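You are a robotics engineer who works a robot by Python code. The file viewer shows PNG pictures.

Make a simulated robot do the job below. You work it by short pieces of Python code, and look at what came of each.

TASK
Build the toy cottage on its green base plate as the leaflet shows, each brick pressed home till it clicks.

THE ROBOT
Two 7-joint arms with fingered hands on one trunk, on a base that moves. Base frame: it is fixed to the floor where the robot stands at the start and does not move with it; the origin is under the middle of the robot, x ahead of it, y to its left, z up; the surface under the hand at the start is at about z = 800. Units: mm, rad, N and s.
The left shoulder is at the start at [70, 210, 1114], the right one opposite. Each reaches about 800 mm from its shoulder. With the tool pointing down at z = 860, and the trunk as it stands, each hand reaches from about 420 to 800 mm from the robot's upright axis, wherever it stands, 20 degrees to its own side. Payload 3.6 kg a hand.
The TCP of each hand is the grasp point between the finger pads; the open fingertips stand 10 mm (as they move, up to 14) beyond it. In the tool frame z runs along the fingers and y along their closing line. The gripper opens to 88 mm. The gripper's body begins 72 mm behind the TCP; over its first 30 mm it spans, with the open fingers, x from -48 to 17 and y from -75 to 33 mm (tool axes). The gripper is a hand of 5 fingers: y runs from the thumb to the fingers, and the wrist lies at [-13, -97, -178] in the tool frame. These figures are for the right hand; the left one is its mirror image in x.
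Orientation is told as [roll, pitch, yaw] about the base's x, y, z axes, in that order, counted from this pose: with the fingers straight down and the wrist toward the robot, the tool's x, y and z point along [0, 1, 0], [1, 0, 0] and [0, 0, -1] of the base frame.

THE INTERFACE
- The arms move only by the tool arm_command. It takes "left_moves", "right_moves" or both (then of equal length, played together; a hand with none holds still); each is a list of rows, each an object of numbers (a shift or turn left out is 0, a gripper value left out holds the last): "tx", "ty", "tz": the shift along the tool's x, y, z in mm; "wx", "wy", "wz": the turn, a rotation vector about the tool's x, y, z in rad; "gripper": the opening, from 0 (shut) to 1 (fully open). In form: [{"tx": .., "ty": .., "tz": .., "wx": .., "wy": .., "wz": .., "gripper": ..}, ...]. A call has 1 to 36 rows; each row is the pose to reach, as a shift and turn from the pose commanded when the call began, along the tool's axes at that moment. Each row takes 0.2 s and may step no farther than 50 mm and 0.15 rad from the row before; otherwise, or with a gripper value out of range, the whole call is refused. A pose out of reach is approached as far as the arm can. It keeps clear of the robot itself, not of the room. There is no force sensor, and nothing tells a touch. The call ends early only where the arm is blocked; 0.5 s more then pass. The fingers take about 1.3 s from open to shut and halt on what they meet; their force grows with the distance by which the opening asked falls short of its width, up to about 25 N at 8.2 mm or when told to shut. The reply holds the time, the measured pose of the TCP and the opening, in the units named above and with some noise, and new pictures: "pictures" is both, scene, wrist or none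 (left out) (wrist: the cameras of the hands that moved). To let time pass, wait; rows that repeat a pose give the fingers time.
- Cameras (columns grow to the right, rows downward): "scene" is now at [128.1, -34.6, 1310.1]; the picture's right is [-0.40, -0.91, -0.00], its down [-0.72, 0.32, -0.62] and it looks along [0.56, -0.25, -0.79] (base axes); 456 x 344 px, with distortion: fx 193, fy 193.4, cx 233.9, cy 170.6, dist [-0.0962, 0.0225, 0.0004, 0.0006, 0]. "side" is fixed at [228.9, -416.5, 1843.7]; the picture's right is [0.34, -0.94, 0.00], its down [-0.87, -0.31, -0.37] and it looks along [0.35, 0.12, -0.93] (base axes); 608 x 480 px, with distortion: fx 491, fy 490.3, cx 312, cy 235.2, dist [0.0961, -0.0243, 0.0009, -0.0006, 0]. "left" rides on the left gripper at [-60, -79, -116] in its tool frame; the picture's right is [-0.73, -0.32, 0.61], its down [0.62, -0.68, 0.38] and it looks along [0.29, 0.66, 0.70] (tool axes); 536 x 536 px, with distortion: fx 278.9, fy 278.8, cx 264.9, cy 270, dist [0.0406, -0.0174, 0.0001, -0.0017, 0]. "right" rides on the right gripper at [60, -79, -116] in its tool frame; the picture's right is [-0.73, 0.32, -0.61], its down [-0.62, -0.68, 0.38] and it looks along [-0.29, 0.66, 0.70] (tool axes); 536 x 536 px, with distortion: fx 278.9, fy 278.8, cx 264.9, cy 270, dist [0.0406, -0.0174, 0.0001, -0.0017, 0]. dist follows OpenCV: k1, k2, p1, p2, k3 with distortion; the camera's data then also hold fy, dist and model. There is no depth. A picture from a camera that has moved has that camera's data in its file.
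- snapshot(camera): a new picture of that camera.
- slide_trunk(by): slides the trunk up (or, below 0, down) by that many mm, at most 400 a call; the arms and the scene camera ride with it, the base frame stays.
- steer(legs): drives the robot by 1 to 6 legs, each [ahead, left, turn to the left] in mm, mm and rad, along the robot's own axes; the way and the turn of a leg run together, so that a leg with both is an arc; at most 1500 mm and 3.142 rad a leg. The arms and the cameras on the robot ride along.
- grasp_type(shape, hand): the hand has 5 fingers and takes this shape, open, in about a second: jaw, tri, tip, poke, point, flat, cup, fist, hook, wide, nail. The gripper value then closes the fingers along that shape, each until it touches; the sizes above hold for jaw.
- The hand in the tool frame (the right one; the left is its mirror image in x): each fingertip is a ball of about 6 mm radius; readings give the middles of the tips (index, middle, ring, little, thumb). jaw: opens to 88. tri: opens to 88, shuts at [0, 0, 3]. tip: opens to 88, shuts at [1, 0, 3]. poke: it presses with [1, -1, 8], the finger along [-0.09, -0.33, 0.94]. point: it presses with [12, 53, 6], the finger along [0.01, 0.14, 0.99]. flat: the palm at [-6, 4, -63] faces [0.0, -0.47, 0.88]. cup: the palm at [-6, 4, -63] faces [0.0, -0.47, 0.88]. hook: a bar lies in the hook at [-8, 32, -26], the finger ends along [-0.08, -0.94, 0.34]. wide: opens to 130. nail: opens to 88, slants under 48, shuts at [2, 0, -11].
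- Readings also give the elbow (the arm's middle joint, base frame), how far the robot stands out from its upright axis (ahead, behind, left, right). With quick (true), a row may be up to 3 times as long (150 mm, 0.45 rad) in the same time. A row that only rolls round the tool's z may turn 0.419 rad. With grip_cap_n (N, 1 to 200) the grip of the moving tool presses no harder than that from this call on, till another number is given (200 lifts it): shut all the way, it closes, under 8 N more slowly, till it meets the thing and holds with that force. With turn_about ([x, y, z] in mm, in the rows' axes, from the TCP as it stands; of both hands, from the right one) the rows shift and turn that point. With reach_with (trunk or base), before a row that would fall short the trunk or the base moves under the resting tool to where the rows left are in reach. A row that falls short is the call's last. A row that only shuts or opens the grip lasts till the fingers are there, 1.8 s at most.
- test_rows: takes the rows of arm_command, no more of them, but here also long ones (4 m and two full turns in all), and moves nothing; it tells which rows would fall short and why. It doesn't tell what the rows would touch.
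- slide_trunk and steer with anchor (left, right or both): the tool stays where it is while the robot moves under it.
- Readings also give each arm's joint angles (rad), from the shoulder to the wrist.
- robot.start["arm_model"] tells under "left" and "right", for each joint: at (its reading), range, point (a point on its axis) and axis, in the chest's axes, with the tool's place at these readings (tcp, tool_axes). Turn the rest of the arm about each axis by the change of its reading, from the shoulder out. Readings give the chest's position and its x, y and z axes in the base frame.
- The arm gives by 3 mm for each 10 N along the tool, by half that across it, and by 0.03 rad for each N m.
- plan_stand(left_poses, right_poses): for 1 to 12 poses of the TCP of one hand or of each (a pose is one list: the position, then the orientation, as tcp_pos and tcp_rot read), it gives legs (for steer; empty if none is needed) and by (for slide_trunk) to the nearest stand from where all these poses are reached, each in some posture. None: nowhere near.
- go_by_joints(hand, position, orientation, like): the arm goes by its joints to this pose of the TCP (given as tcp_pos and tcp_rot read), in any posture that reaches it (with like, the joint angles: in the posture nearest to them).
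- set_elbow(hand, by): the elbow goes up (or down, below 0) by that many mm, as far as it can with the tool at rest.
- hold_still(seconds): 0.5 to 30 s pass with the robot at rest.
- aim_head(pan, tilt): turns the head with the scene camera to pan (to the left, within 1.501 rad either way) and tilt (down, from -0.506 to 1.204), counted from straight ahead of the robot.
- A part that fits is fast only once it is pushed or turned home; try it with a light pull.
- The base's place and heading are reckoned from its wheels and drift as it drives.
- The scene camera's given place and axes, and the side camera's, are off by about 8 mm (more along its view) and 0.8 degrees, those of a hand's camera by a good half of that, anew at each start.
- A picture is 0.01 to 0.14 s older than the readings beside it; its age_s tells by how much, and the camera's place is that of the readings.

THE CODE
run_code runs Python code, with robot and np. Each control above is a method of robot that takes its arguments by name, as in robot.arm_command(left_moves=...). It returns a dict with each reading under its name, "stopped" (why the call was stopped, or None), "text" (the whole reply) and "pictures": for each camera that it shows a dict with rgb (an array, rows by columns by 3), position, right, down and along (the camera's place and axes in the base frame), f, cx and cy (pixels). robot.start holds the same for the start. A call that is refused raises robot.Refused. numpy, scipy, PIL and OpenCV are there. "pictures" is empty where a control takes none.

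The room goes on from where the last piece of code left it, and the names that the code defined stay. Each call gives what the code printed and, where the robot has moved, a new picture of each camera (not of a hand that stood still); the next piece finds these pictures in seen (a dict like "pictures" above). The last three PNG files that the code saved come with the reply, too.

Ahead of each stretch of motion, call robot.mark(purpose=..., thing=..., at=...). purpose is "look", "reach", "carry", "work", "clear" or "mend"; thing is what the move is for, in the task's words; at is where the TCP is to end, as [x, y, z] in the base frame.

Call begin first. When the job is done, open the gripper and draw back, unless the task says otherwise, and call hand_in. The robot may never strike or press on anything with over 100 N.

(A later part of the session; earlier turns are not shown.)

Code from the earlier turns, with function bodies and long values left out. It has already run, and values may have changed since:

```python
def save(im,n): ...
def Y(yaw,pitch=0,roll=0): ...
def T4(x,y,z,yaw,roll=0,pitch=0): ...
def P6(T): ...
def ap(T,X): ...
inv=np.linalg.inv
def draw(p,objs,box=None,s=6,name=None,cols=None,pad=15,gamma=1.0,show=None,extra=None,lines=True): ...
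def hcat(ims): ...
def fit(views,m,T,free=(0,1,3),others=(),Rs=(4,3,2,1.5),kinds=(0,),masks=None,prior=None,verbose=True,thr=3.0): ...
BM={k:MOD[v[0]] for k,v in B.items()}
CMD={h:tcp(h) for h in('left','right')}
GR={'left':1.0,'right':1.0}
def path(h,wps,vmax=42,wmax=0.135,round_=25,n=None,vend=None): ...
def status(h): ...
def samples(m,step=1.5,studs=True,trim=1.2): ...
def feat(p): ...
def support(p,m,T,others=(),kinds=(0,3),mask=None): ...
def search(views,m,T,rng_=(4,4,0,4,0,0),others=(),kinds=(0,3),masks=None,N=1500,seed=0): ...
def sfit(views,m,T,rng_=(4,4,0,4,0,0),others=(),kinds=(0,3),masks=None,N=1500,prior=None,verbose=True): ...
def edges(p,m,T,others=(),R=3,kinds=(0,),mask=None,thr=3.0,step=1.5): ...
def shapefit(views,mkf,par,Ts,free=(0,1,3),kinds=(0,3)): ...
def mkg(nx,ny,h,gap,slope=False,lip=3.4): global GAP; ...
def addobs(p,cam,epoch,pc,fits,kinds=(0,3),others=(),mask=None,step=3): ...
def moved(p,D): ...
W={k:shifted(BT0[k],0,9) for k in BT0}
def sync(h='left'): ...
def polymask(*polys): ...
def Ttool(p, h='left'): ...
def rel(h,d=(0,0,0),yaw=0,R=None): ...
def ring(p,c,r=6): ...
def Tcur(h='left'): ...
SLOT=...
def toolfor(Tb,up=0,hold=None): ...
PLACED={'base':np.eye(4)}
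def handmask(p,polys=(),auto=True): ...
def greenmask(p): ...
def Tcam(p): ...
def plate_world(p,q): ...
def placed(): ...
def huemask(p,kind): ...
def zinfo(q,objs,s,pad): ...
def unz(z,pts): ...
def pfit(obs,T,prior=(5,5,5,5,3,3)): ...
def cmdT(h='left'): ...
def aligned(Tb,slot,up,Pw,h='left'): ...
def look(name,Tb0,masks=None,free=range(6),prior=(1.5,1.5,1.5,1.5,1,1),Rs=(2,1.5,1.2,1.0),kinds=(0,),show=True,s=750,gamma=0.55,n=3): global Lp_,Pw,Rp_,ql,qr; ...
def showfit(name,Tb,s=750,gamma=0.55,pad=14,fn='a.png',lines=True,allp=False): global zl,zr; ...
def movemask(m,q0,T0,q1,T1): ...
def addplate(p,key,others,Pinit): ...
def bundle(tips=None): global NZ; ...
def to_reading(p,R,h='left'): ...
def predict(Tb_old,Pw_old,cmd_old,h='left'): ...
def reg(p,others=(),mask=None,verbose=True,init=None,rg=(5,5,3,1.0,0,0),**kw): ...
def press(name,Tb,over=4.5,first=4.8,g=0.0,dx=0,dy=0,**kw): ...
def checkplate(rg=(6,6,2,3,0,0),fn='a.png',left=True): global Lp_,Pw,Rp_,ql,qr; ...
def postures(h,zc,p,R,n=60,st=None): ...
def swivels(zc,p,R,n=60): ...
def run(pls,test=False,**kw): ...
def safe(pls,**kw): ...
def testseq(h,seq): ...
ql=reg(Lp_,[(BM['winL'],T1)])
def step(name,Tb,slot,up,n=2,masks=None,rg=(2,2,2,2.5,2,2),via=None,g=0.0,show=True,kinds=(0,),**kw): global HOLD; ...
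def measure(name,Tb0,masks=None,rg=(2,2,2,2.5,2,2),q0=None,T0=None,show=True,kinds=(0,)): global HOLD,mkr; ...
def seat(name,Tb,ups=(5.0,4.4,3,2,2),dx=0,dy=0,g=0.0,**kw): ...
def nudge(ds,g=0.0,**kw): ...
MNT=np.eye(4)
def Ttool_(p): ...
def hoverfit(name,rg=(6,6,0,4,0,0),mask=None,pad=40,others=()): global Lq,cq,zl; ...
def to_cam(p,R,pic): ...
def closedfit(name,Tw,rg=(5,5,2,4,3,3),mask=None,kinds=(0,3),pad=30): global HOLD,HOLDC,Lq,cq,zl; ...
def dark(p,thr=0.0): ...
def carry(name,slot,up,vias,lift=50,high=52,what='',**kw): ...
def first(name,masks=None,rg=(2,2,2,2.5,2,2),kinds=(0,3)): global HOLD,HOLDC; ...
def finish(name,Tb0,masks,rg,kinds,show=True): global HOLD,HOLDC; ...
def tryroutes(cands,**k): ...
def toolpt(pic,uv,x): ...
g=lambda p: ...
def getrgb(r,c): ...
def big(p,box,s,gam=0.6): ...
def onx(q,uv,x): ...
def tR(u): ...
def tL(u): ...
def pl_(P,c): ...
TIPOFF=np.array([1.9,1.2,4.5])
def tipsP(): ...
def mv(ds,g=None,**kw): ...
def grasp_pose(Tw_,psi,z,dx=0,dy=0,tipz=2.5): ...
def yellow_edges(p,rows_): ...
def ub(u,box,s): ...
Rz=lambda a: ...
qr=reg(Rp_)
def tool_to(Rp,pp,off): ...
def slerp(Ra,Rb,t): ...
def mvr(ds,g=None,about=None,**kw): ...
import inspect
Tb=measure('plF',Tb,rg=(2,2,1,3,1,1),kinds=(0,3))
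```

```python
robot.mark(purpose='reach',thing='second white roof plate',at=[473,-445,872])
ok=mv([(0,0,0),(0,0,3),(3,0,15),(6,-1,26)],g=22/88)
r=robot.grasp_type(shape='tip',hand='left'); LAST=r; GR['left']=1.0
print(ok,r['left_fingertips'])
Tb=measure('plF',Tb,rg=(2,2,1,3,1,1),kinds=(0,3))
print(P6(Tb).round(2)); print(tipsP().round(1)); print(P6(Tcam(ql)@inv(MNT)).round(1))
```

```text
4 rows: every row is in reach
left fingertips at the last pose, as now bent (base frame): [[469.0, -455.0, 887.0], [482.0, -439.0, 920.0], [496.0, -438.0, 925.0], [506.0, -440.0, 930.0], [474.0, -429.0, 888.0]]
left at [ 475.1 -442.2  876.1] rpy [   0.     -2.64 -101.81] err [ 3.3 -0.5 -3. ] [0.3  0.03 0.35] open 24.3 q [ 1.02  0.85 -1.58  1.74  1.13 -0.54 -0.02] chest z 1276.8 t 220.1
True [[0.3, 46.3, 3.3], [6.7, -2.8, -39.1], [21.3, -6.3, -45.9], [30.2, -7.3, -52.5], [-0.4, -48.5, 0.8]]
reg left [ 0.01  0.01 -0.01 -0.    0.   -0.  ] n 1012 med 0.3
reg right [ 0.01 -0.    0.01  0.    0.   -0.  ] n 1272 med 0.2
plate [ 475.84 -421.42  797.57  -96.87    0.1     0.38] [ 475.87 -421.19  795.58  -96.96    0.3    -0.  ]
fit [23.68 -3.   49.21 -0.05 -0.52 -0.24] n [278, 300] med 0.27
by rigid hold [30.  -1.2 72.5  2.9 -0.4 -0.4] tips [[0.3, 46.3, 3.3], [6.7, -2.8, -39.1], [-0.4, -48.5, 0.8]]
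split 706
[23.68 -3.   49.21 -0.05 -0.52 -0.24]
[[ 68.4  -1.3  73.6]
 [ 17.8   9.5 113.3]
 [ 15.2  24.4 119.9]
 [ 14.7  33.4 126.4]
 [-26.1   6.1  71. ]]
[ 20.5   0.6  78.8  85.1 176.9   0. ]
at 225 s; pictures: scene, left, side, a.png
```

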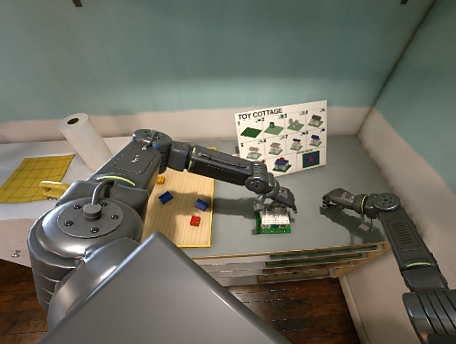

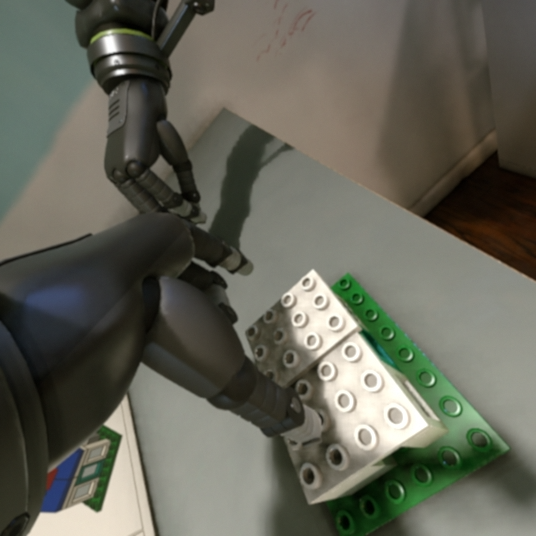

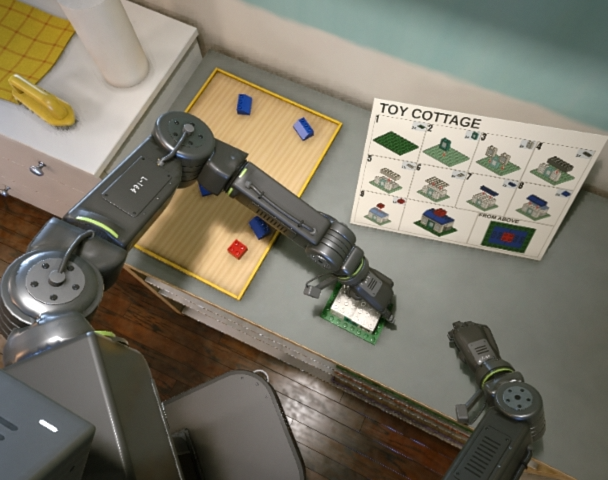

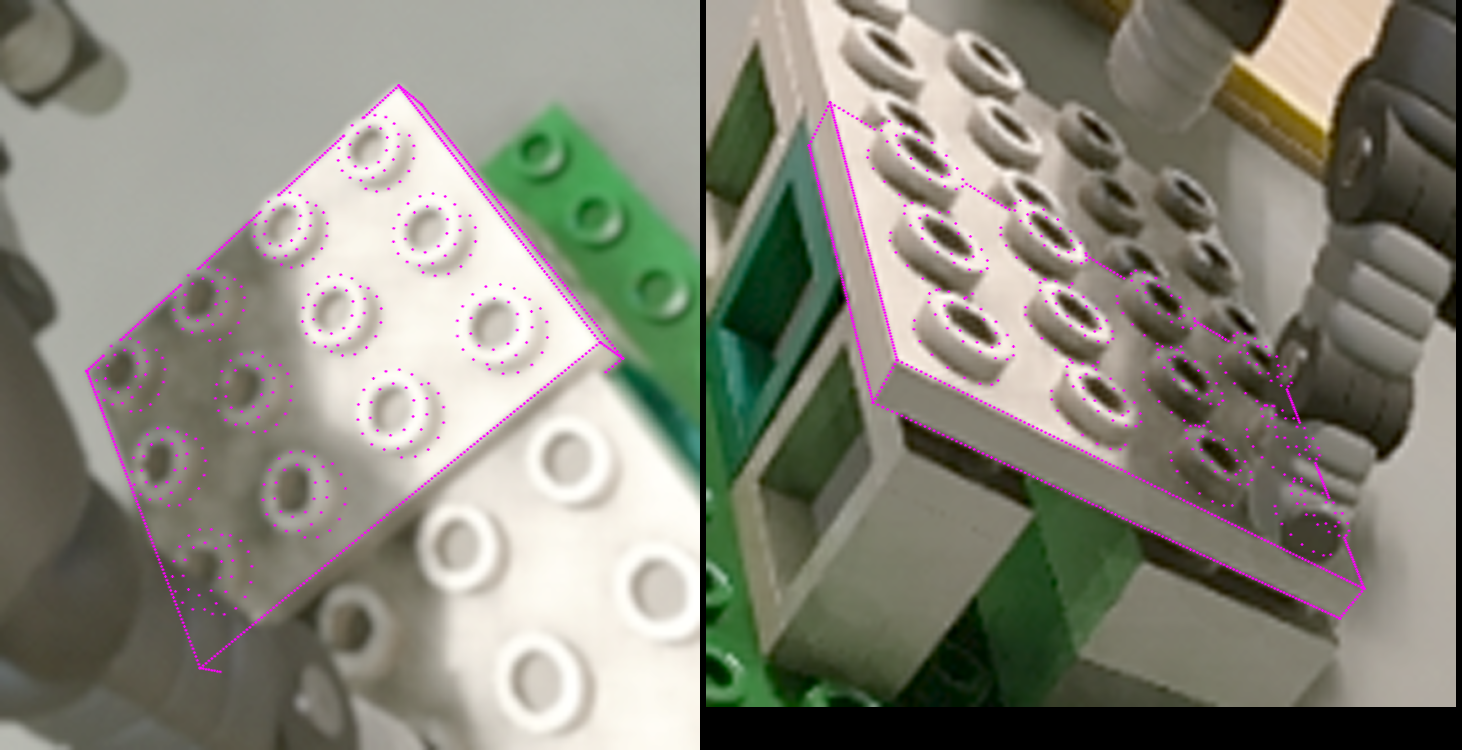

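```python
off=TIPOFF+np.array([0.6,0,2.8])
p,R=tool_to(Y(0),[23.7,-3.0,69.5],off)
robot.mark(purpose='reach',thing='second white roof plate',at=p.round(0).tolist())
p0,R0_=CMD['left']
pl=path('left',[(p,R,5.5/88)],n=6)
ok=safe({'left':pl},grip_cap_n=3)
Tb=measure('plF',Tb,rg=(2,2,1,3,1,1),kinds=(0,3))
print(P6(Tb).round(2)); print(tipsP().round(1)); print(P6(Tcam(ql)@inv(MNT)).round(1))
```

```text
6 rows: every row is in reach
left fingertips at the last pose, as now bent (base frame): [[460.0, -492.0, 871.0], [475.0, -442.0, 914.0], [489.0, -441.0, 920.0], [498.0, -441.0, 926.0], [474.0, -394.0, 873.0]]
left at [ 467.1 -443.1  874.2] rpy [  0.11   0.23 -97.06] err [ 1.7  0.1 -2.8] [0.06 0.01 0.16] open 8.3 q [ 0.99  0.82 -1.55  1.78  0.97 -0.64  0.19] chest z 1276.8 t 228.1
reg left [ 0.03  0.02 -0.02 -0.01  0.01 -0.  ] n 960 med 0.33
reg right [ 0.02 -0.01  0.01  0.    0.01 -0.  ] n 1228 med 0.22
plate [ 476.26 -420.96  797.21  -96.79   -0.23    0.49] [ 475.93 -421.12  795.52  -96.96    0.3    -0.01]
fit [23.71 -3.07 49.24 -0.19 -0.5  -0.24] n [236, 304] med 0.25
by rigid hold [ 24.8 -11.   47.4   4.6   0.1   2.5] tips [[-1.0, 8.0, 3.0], [6.7, -2.8, -39.1], [0.3, -10.5, 1.3]]
split 697
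[23.71 -3.07 49.24 -0.19 -0.5  -0.24]
[[ 32.4  -5.9  69.5]
 [ 21.5   1.6 111.6]
 [ 18.   16.2 118.4]
 [ 17.5  25.7 124.9]
 [ 13.9  -4.6  71.1]]
[ 23.2  -6.9  76.9  89.9 179.8  -0.3]
at 228 s; pictures: scene, left, side, a.png
```

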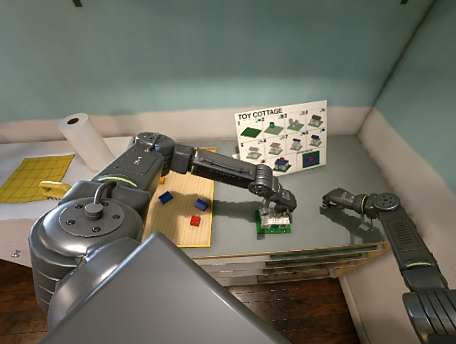

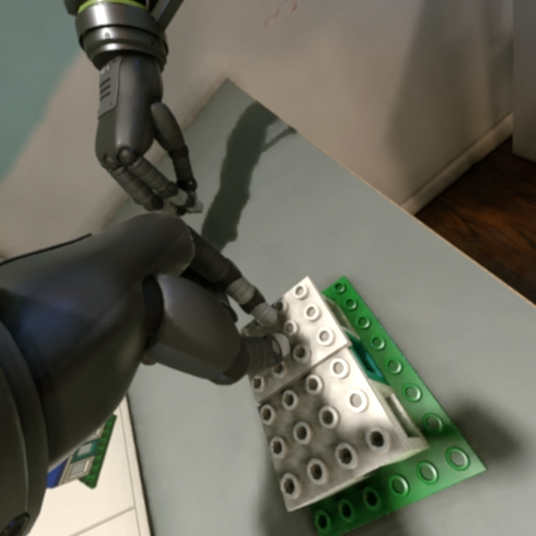

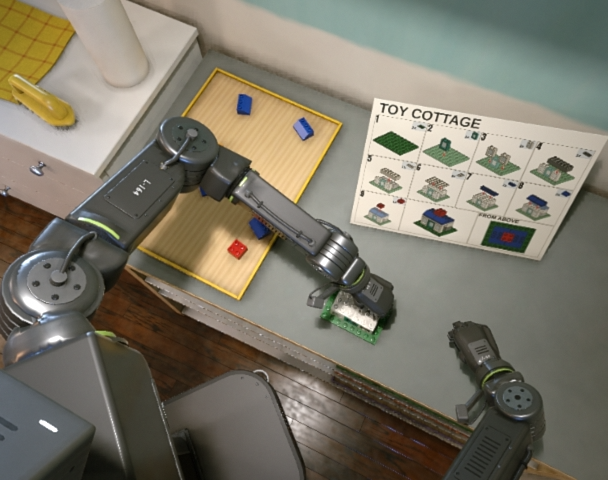

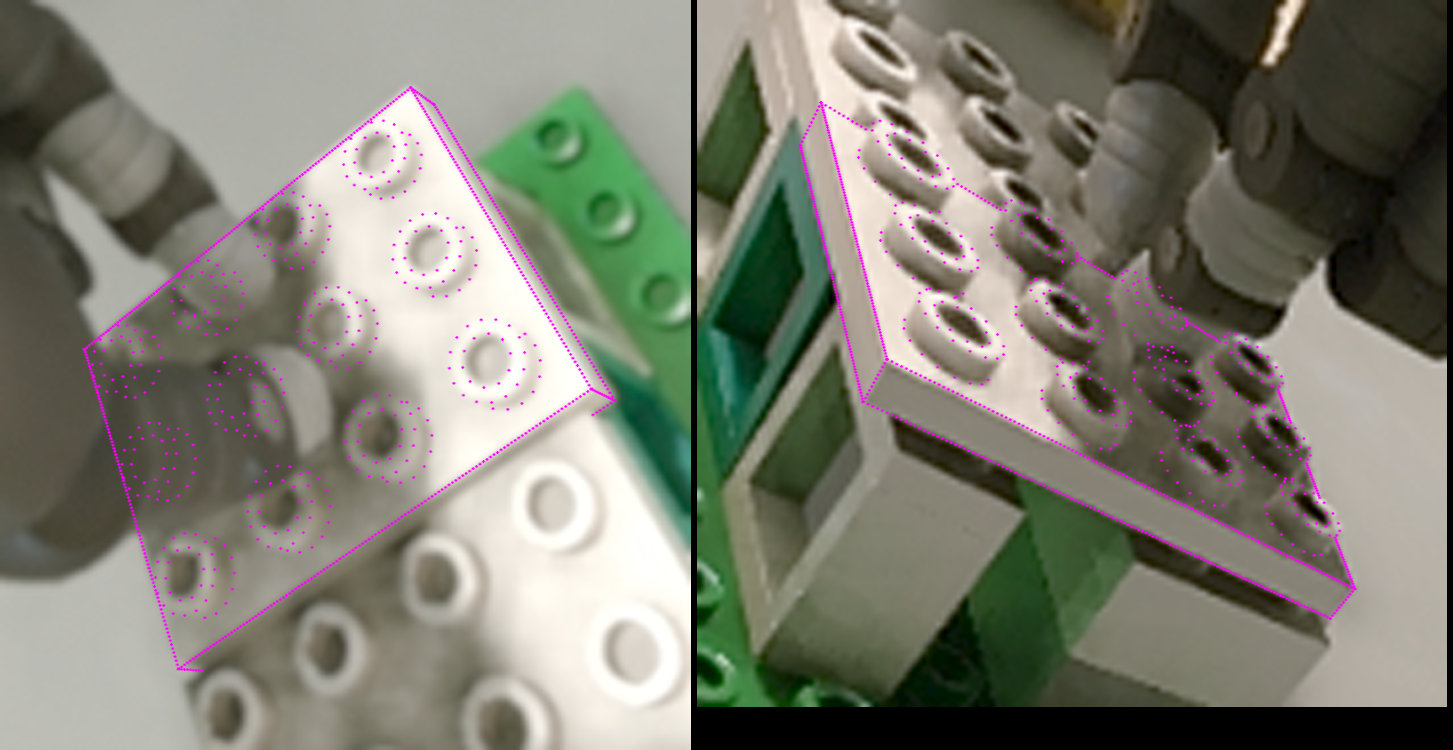

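```python
robot.mark(purpose='work',thing='second white roof plate',at=[469,-444,867])
ok=mv([(0.5,2.6,-1.5,4),(0.5,2.6,-4.5,4),(0.5,2.6,-7.0,4),(0.5,2.6,-7.5,4),(0.5,2.6,-7.5,4)],g=[5.5/88,2.4/88,2.4/88,2.4/88,2.4/88],grip_cap_n=3)
Tb=measure('plF',Tb,rg=(2,2,1,3,1,1),kinds=(0,3))
print(P6(Tb).round(2)); print(tipsP()[[0,4]].round(1), ap(inv(Tb),tipsP()[[0,4]]).round(1)); print(P6(Tcam(ql)@inv(MNT)).round(1))
```

```text
5 rows: every row is in reach
left fingertips at the last pose, as now bent (base frame): [[469.0, -452.0, 863.0], [477.0, -442.0, 906.0], [491.0, -440.0, 912.0], [501.0, -439.0, 918.0], [471.0, -433.0, 864.0]]
left at [ 470.4 -444.   866.2] rpy [  0.17   0.23 -92.93] err [ 2.5 -0.  -3.3] [ 0.06 -0.05  0.29] open 3.8 q [ 0.97  0.82 -1.55  1.78  0.86 -0.64  0.32] chest z 1275.9 t 229.5
reg left [-0.01 -0.01  0.01  0.   -0.    0.  ] n 1003 med 0.34
reg right [ 0.04 -0.01  0.02  0.    0.01 -0.  ] n 1215 med 0.22
plate [ 475.45 -421.89  797.48  -96.97   -0.01   -0.13] [ 475.89 -421.11  795.54  -96.94    0.37    0.03]
fit [23.71 -3.11 49.41  0.04 -0.59  0.24] n [239, 304] med 0.23
by rigid hold [23.4  1.4 40.7  4.1 -0.7  0.4] tips [[-1.6, 5.3, 3.2], [6.7, -2.8, -39.1], [-0.3, -7.4, 2.1]]
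split 711
[23.71 -3.11 49.41  0.04 -0.59  0.24]
[[29.8 -2.8 61.5]
 [17.  -2.5 62.6]] [[ 6.   0.1 12.1]
 [-6.8  0.5 13.2]]
[  23.4   -3.6   69.2   94.1 -179.7   -0.3]
at 230 s; pictures: scene, left, side, a.png
```

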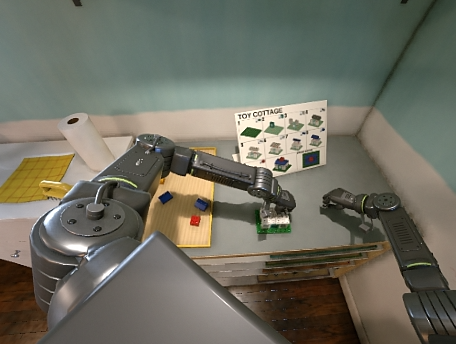

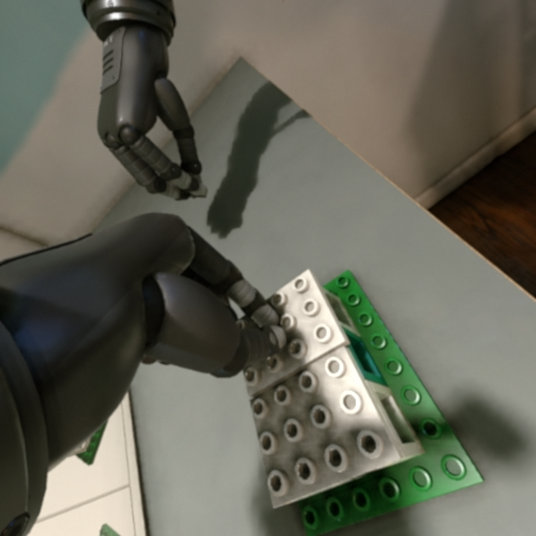

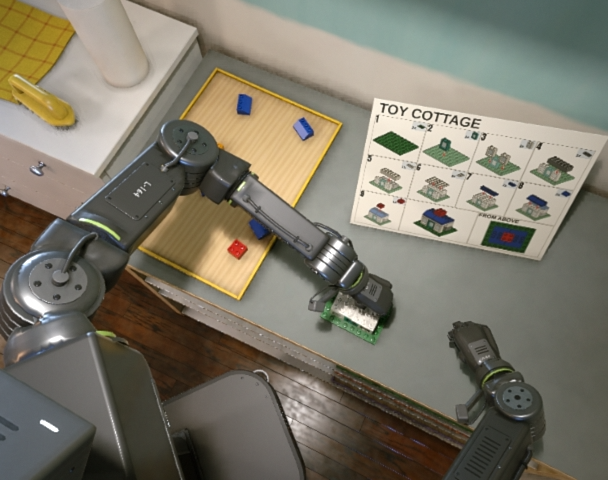

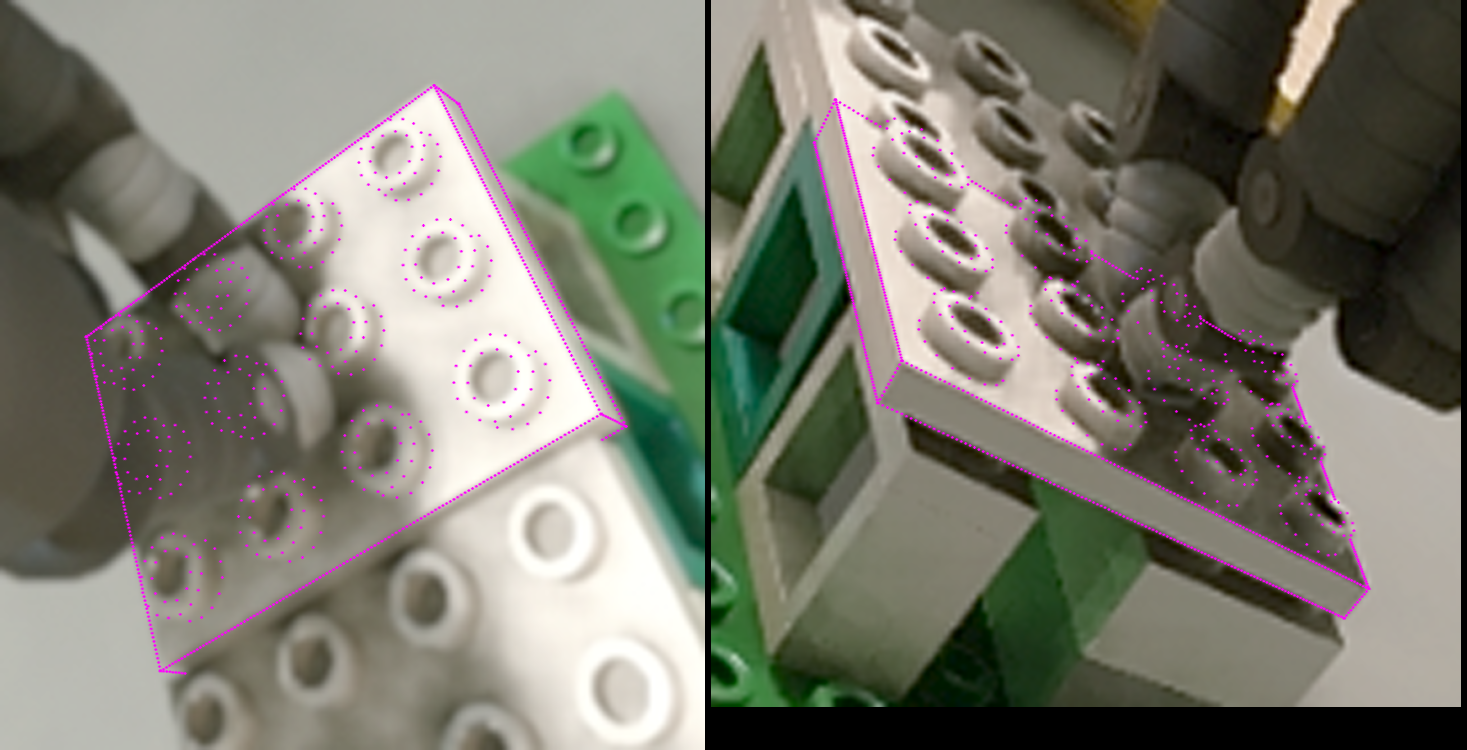

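```python
ok=mv([(0.1,1.2,0),(0.2,2.4,0),(0.3,3.2,0)])
Tb=measure('plF',T4(24,-1,49.2,0),rg=(2,3,1,3,1,1),kinds=(0,3))
print(P6(Tb).round(2)); print(tipsP()[[0,4]].round(1), ap(inv(Tb),tipsP()[[0,4]]).round(1)); print(P6(Tcam(ql)@inv(MNT)).round(1))
```

```text
3 rows: every row is in reach
left fingertips at the last pose, as now bent (base frame): [[472.0, -450.0, 863.0], [480.0, -443.0, 906.0], [494.0, -441.0, 913.0], [504.0, -440.0, 918.0], [474.0, -438.0, 864.0]]
left at [ 472.5 -444.7  866.5] rpy [  0.17   0.23 -93.05] err [ 1.5 -0.  -3. ] [ 0.06 -0.05  0.17] open 0.3 q [ 0.98  0.82 -1.55  1.77  0.88 -0.64  0.31] chest z 1275.9 t 230.7
reg left [-0.01 -0.01  0.01  0.   -0.    0.  ] n 1030 med 0.34
reg right [ 0.03 -0.02 -0.    0.01  0.01 -0.  ] n 1262 med 0.23
plate [ 475.69 -421.56  796.91  -96.98   -0.06   -0.05] [ 475.88 -421.26  795.52  -96.97    0.23   -0.05]
fit [23.65 -2.73 49.31  0.26 -0.55  0.13] n [240, 301] med 0.24
by rigid hold [24.4 -1.2 50.3 -0.1 -0.5  0.2] tips [[-1.7, 6.7, 4.5], [6.7, -2.8, -39.1], [-0.6, -8.5, 2.6]]
split 715
[23.65 -2.73 49.31  0.26 -0.55  0.13]
[[31.7  0.2 60.1]
 [16.5  0.2 62.1]] [[ 8.   2.7 10.9]
 [-7.2  2.8 12.8]]
[  23.9   -0.6   69.2   94.  -179.7   -0.3]
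at 231 s; pictures: scene, left, side, a.png
```

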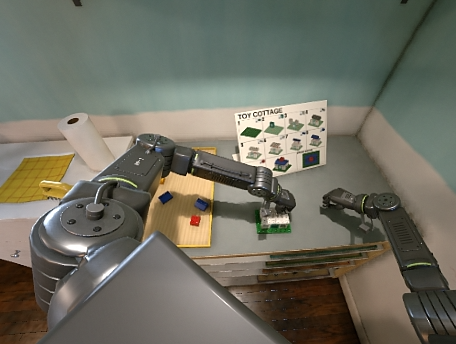

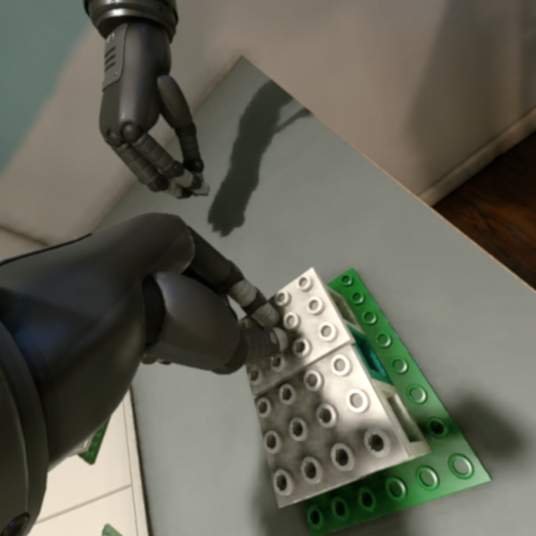

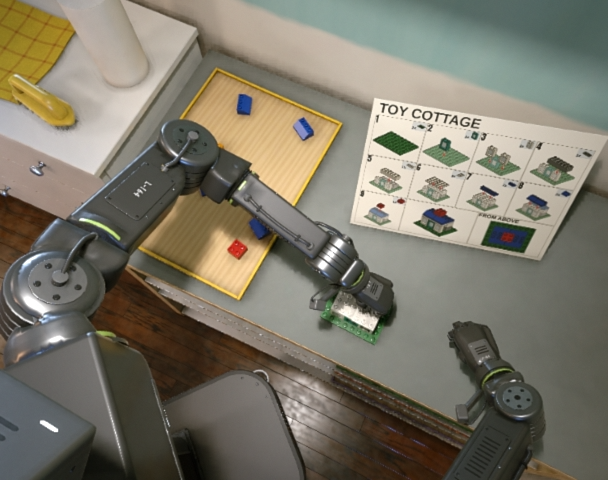

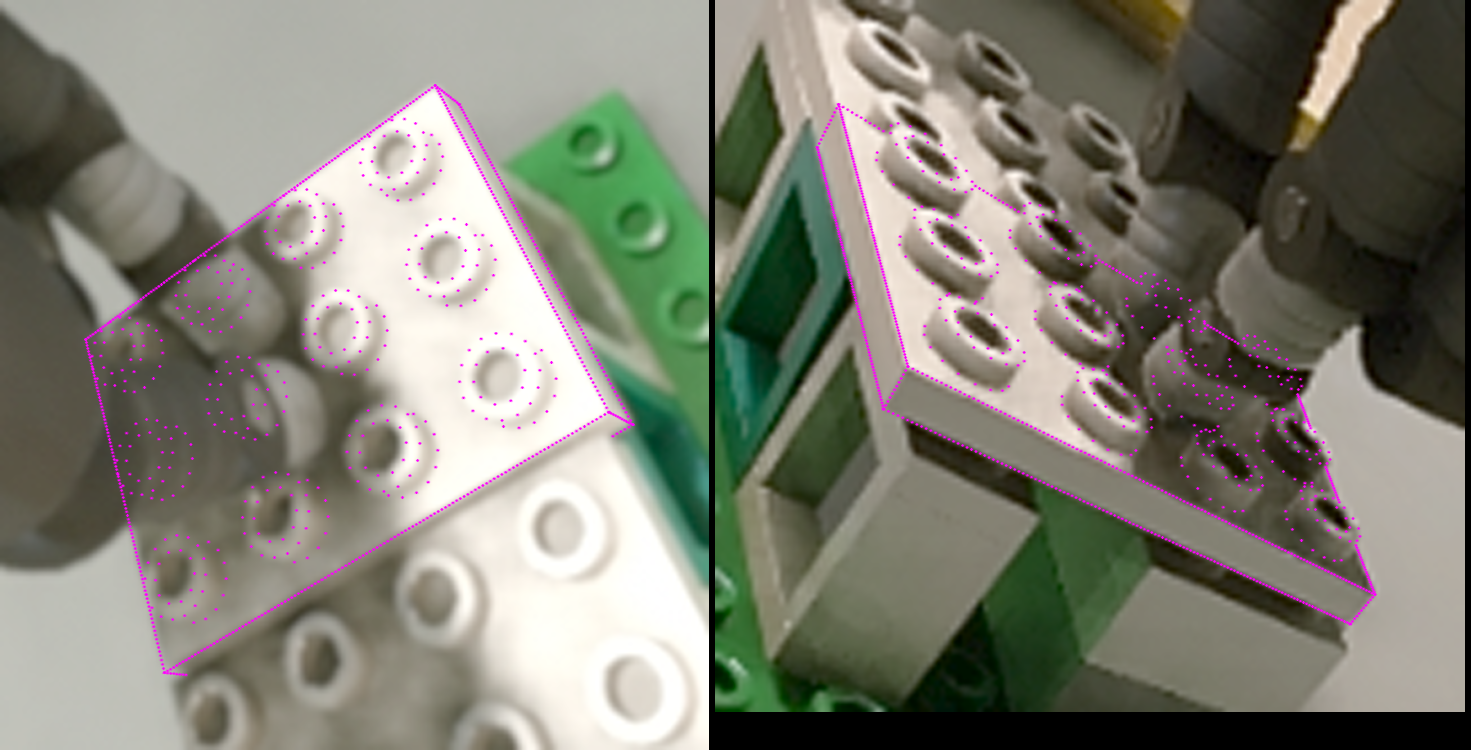

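```python
ok=mv([(0.1,0.9,-0.6),(0.2,1.8,-0.7),(0.3,2.6,-0.7)])
Tb=measure('plF',T4(24,-1,49.2,0),rg=(2,3,1,3,1,1),kinds=(0,3))
print(P6(Tb).round(2)); print(tipsP()[[0,4]].round(1), ap(inv(Tb),tipsP()[[0,4]]).round(1)); print(P6(Tcam(ql)@inv(MNT)).round(1))
```

```text
3 rows: every row is in reach
left fingertips at the last pose, as now bent (base frame): [[474.0, -453.0, 861.0], [483.0, -443.0, 906.0], [497.0, -441.0, 913.0], [507.0, -441.0, 918.0], [476.0, -438.0, 863.0]]
left at [ 475.3 -447.7  866.5] rpy [  0.17   0.29 -92.93] err [ 1.7 -2.4 -2.3] [ 0.11 -0.05  0.29] open 3.7 q [ 0.98  0.81 -1.55  1.75  0.89 -0.63  0.3 ] chest z 1275.8 t 232.0
reg left [ 0.02 -0.01 -0.01 -0.    0.01 -0.01] n 985 med 0.33
reg right [ 0.06 -0.03 -0.    0.01  0.02 -0.  ] n 1243 med 0.22
plate [ 475.19 -421.69  797.25  -96.77   -0.18    0.16] [ 475.95 -421.27  795.62  -96.93    0.33   -0.02]
fit [24.09 -0.14 48.82 -0.11 -1.36 -0.04] n [242, 300] med 0.24
by rigid hold [25.9  0.7 49.1  0.2 -0.4 -0. ] tips [[-1.2, 7.4, 3.2], [6.7, -2.8, -39.1], [-0.6, -8.5, 2.6]]
split 707
[24.09 -0.14 48.82 -0.11 -1.36 -0.04]
[[33.6  2.7 60.9]
 [17.7  2.2 61.5]] [[ 9.5  2.6 12.1]
 [-6.4  2.1 12.7]]
[  25.1    1.4   68.6   93.9 -179.9   -0.4]
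at 232 s; pictures: scene, left, side, a.png
```

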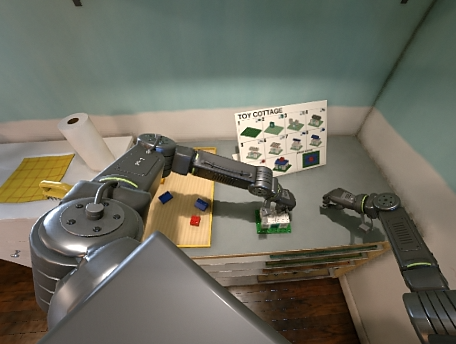

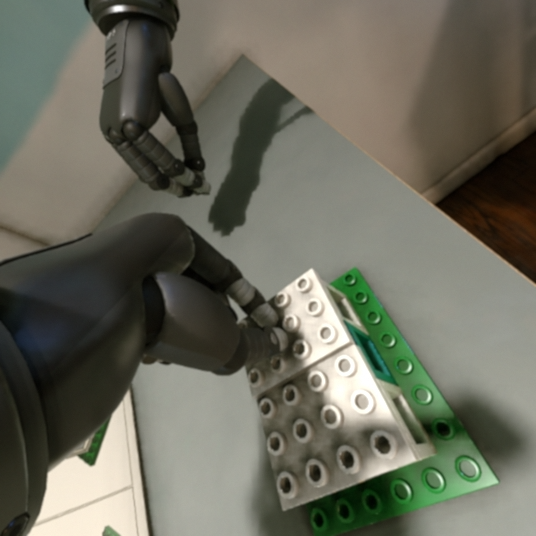

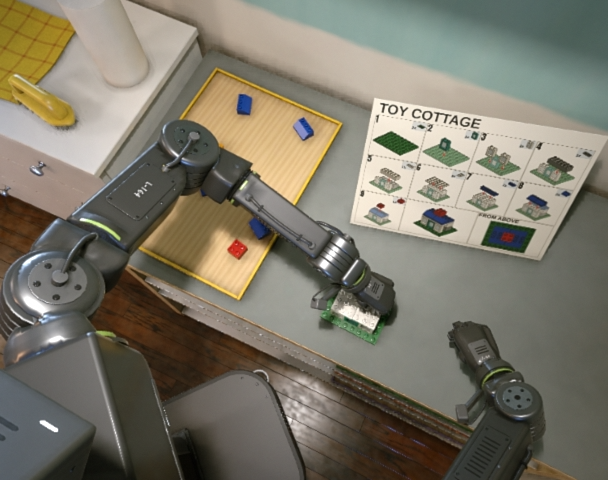

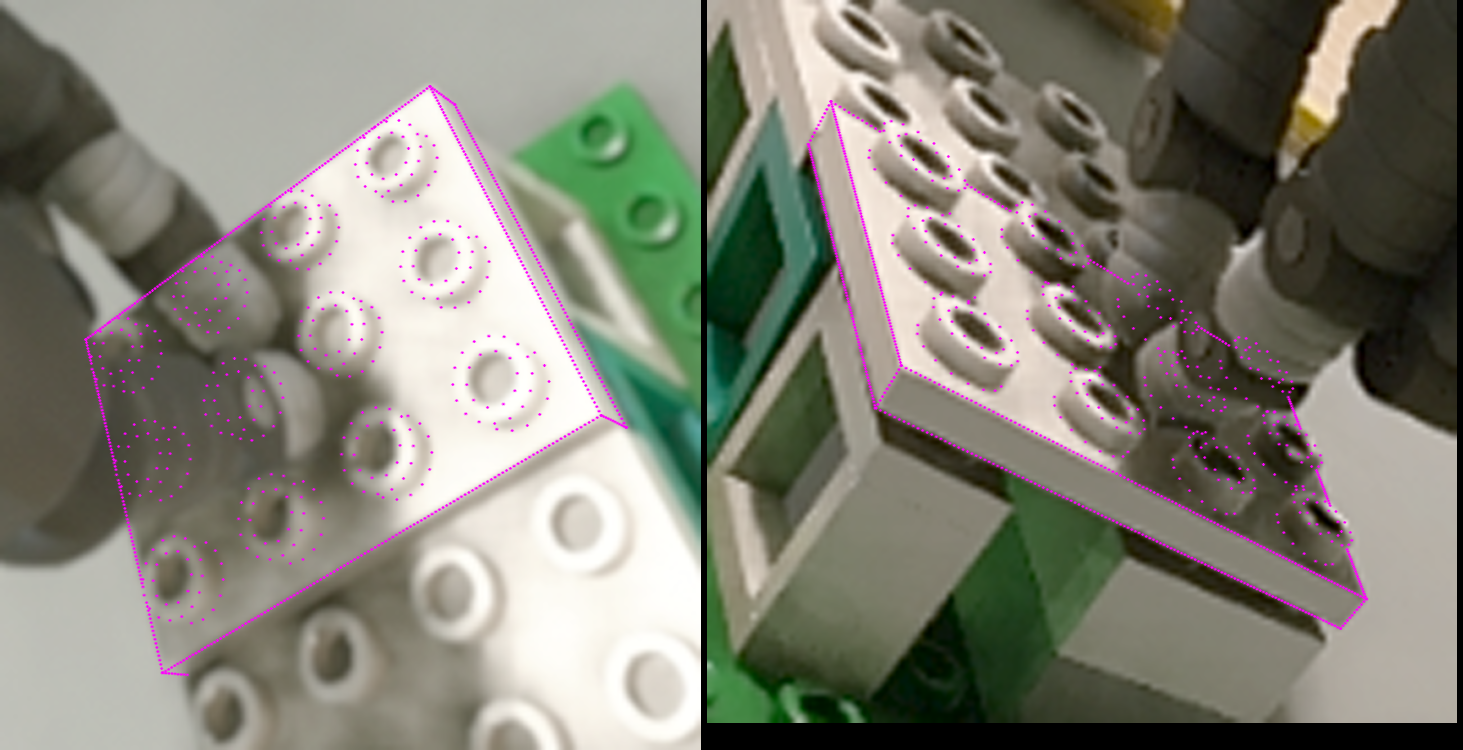

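```python
ok=mv([(-0.5,-1.0,-1.5),(-0.6,-1.5,-3.5),(-0.6,-1.5,-5)])
Tb=measure('plF',T4(24,0,48.4,0),rg=(1,1,3,1,2,2),kinds=(0,3))
print(P6(Tb).round(2)); print(tipsP()[[0,4]].round(1), ap(inv(Tb),tipsP()[[0,4]]).round(1)); print(P6(Tcam(ql)@inv(MNT)).round(1))
```

```text
3 rows: every row is in reach
left fingertips at the last pose, as now bent (base frame): [[473.0, -452.0, 857.0], [481.0, -443.0, 901.0], [495.0, -440.0, 908.0], [505.0, -440.0, 913.0], [475.0, -437.0, 858.0]]
left at [ 473.7 -444.5  864.3] rpy [  0.17   0.11 -92.93] err [ 1.5 -0.   0.5] [-0.06 -0.04  0.29] open 6.2 q [ 0.98  0.81 -1.55  1.75  0.88 -0.63  0.3 ] chest z 1275.9 t 233.2
reg left [ 0.01 -0.01  0.    0.    0.   -0.  ] n 990 med 0.35
reg right [ 0.03 -0.03  0.01  0.01  0.01 -0.  ] n 1263 med 0.2
plate [ 474.18 -420.73  796.87  -96.89   -0.21    0.12] [ 476.   -421.19  795.55  -96.93    0.37    0.  ]
fit [24.12 -0.18 48.77 -0.   -1.58 -0.13] n [234, 298] med 0.25
by rigid hold [22.  -1.  47.   0.  -1.3 -0.2] tips [[-0.7, 5.1, 1.8], [7.4, -2.6, -44.2], [0.7, -5.8, 1.6]]
split 707
[24.12 -0.18 48.77 -0.   -1.58 -0.13]
[[30.7  1.9 60.7]
 [19.8  2.5 61. ]] [[ 6.6  1.7 12. ]
 [-4.3  2.4 12.3]]
[  24.5    0.2   67.    94.  -179.9   -0.4]
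at 233 s; pictures: scene, side, a.png
```

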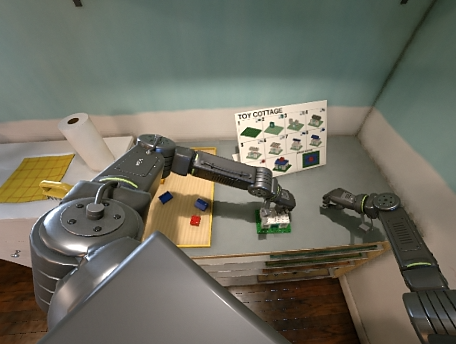

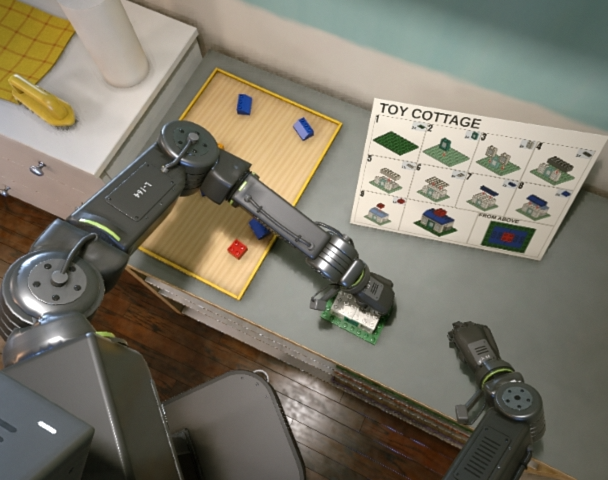

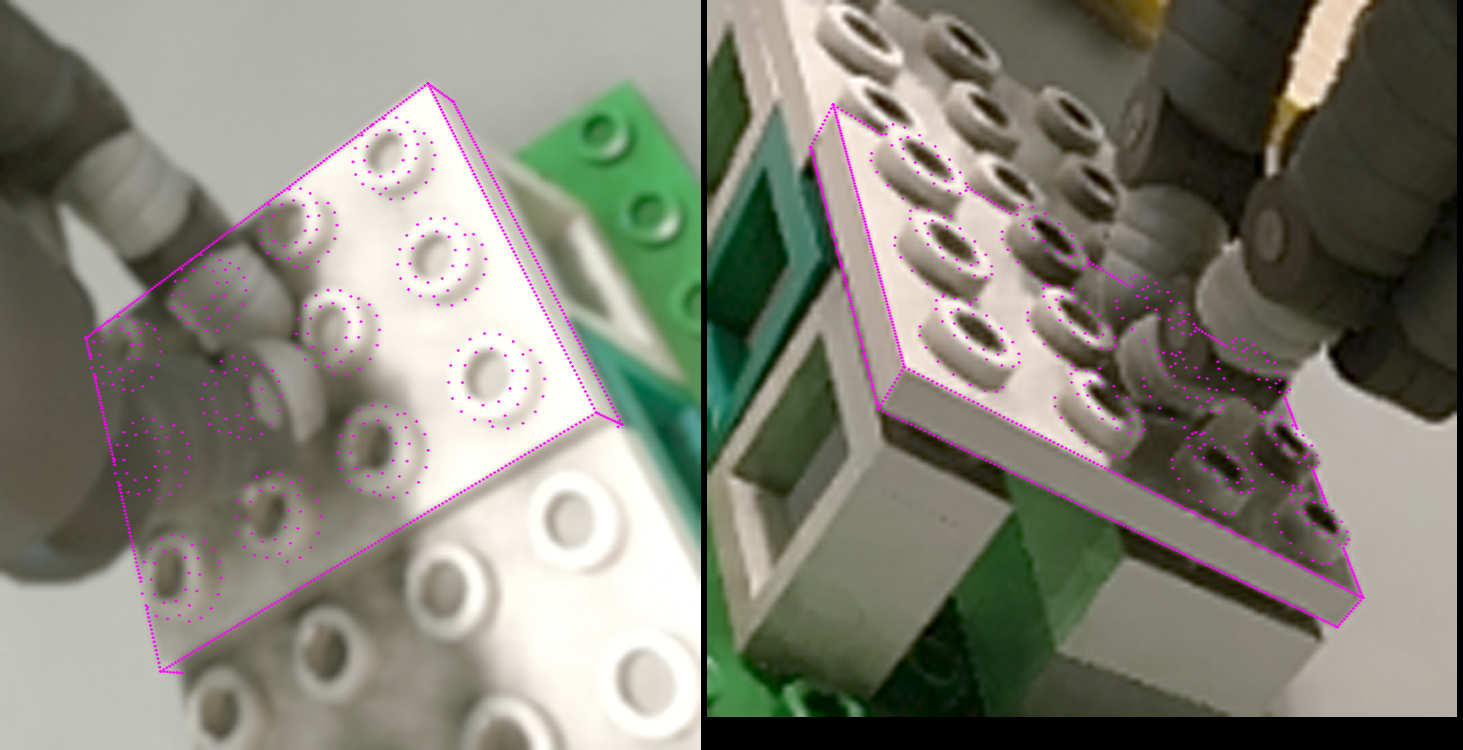

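```python
ok=mv([(0,1.0,2.0),(-0.3,2.6,2.5),(-0.3,2.8,1.5),(-0.3,2.0,0)])
Tb=measure('plF',T4(24,0,48.4,0),rg=(1,1,3,1,2,2),kinds=(0,3))
print(P6(Tb).round(2)); print(tipsP()[[0,4]].round(1), ap(inv(Tb),tipsP()[[0,4]]).round(1)); print(P6(Tcam(ql)@inv(MNT)).round(1))
```

```text
4 rows: every row is in reach
left fingertips at the last pose, as now bent (base frame): [[475.0, -450.0, 858.0], [483.0, -442.0, 905.0], [497.0, -440.0, 911.0], [506.0, -440.0, 917.0], [477.0, -439.0, 860.0]]
left at [ 475.2 -444.1  863.7] rpy [  0.17   0.11 -92.93] err [ 1.   0.3 -0.1] [-0.06 -0.04  0.29] open 6.2 q [ 0.98  0.81 -1.55  1.75  0.89 -0.62  0.3 ] chest z 1275.9 t 234.4
reg left [-0.01 -0.    0.01  0.   -0.    0.  ] n 1001 med 0.37
reg right [ 0.03 -0.02 -0.01  0.01  0.01 -0.  ] n 1266 med 0.21
plate [ 476.67 -422.02  797.52  -96.93   -0.12   -0.11] [ 476.99 -419.87  796.06  -96.81    0.23    0.07]
fit [24.12 -0.16 48.72  0.03 -1.7  -0.14] n [241, 301] med 0.25
by rigid hold [22.8 -1.3 47.4  0.  -1.7  0.1] tips [[-0.7, 5.1, 1.8], [7.4, -2.6, -44.2], [-1.7, -6.5, 1.1]]
split 707
[24.12 -0.16 48.72  0.03 -1.7  -0.14]
[[30.3  3.1 60.5]
 [18.8  1.3 61.2]] [[ 6.2  2.9 11.9]
 [-5.3  1.1 12.6]]
[  24.1    1.4   66.8   94.  -179.8   -0.3]
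at 234 s; pictures: scene, side, a.png
```

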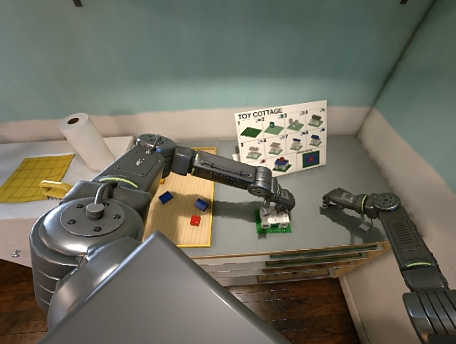

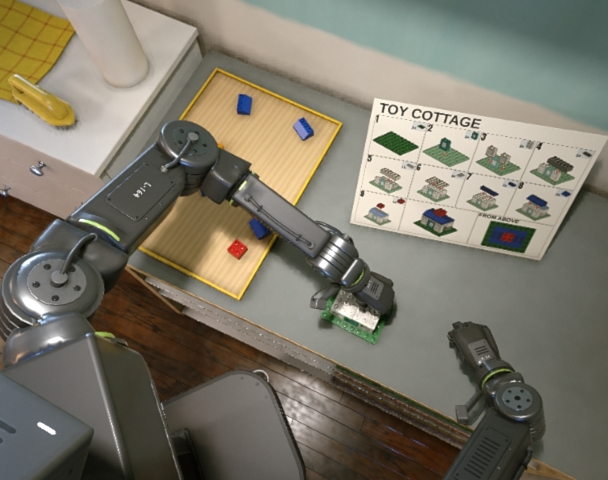

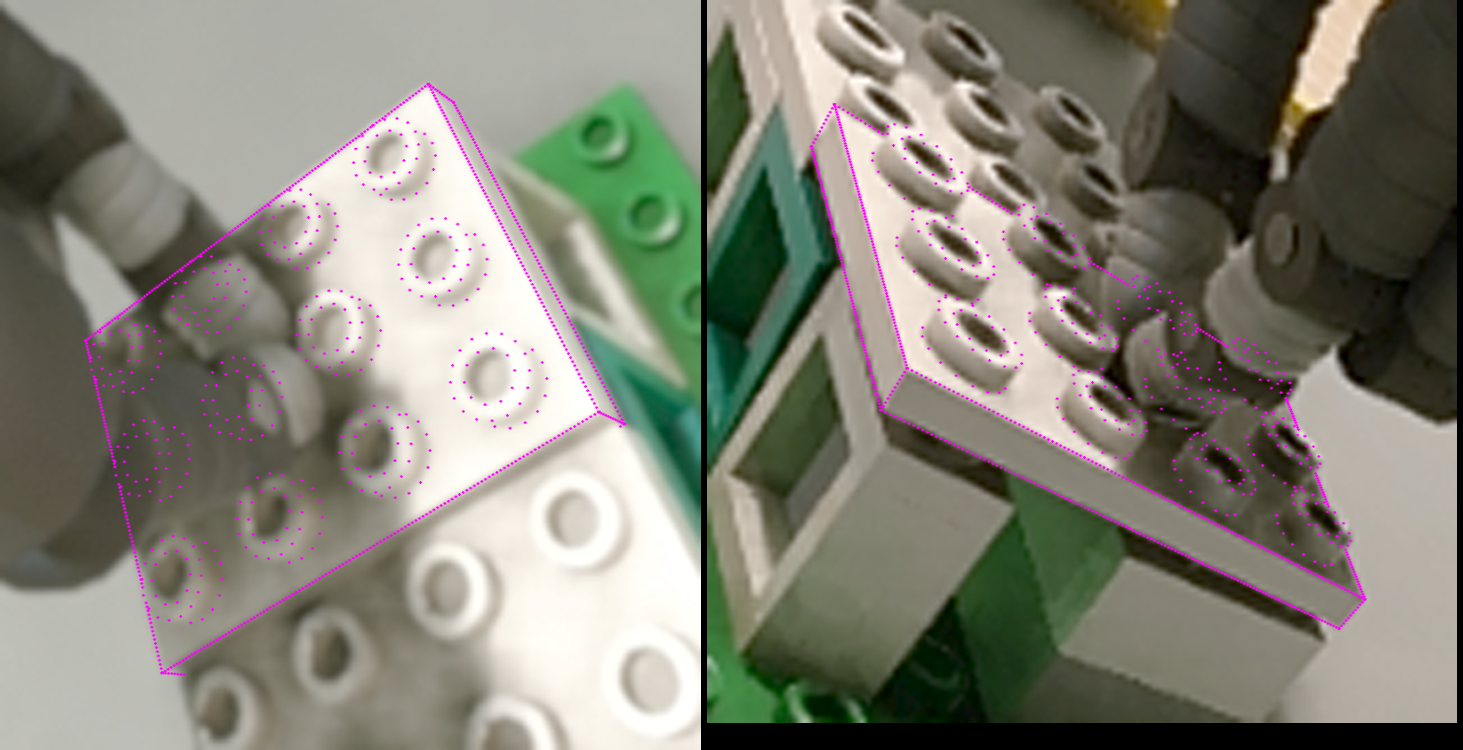

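```python
for nm in ['winL','door','white','plN']:
    oth=[(BM[k],T) for k,T in PLACED.items() if k!=nm]+[(BM['plF'],Tb)]
    T_=fit([ql,qr],BM[nm],PLACED[nm].copy(),free=range(6),others=oth,Rs=(1.5,1.2),kinds=(0,3),prior=(1,1,1,1,1,1),verbose=True)
objs=[(BM['plF'],Tb)]+placed()
a=draw(qr,objs,s=1300,pad=8,gamma=0.6,show=[0,3,4,6],lines=True); bx=draw.last
print(list(PLACED.keys()))
b=draw(qr,objs,s=1300,pad=8,gamma=0.6,show=[0,3,4,6],lines=False)
save(a,'a.png'); save(b,'b.png')
```

```text
fit [ 32.6  -23.88   4.34 180.27   0.88   3.99] n [54, 79] med 0.31
fit [ -0.75 -24.19   6.91   0.08  -0.25   0.9 ] n [73, 80] med 0.16
fit [ -0.04  16.22  25.14 179.8   -0.11   0.22] n [66, 65] med 0.11
fit [-23.91  -0.14  45.02 180.16  -0.01   0.23] n [331, 193] med 0.36
['base', 'door', 'winR', 'winL', 'grey', 'white', 'plN']
at 234 s; pictures: a.png, b.png
```

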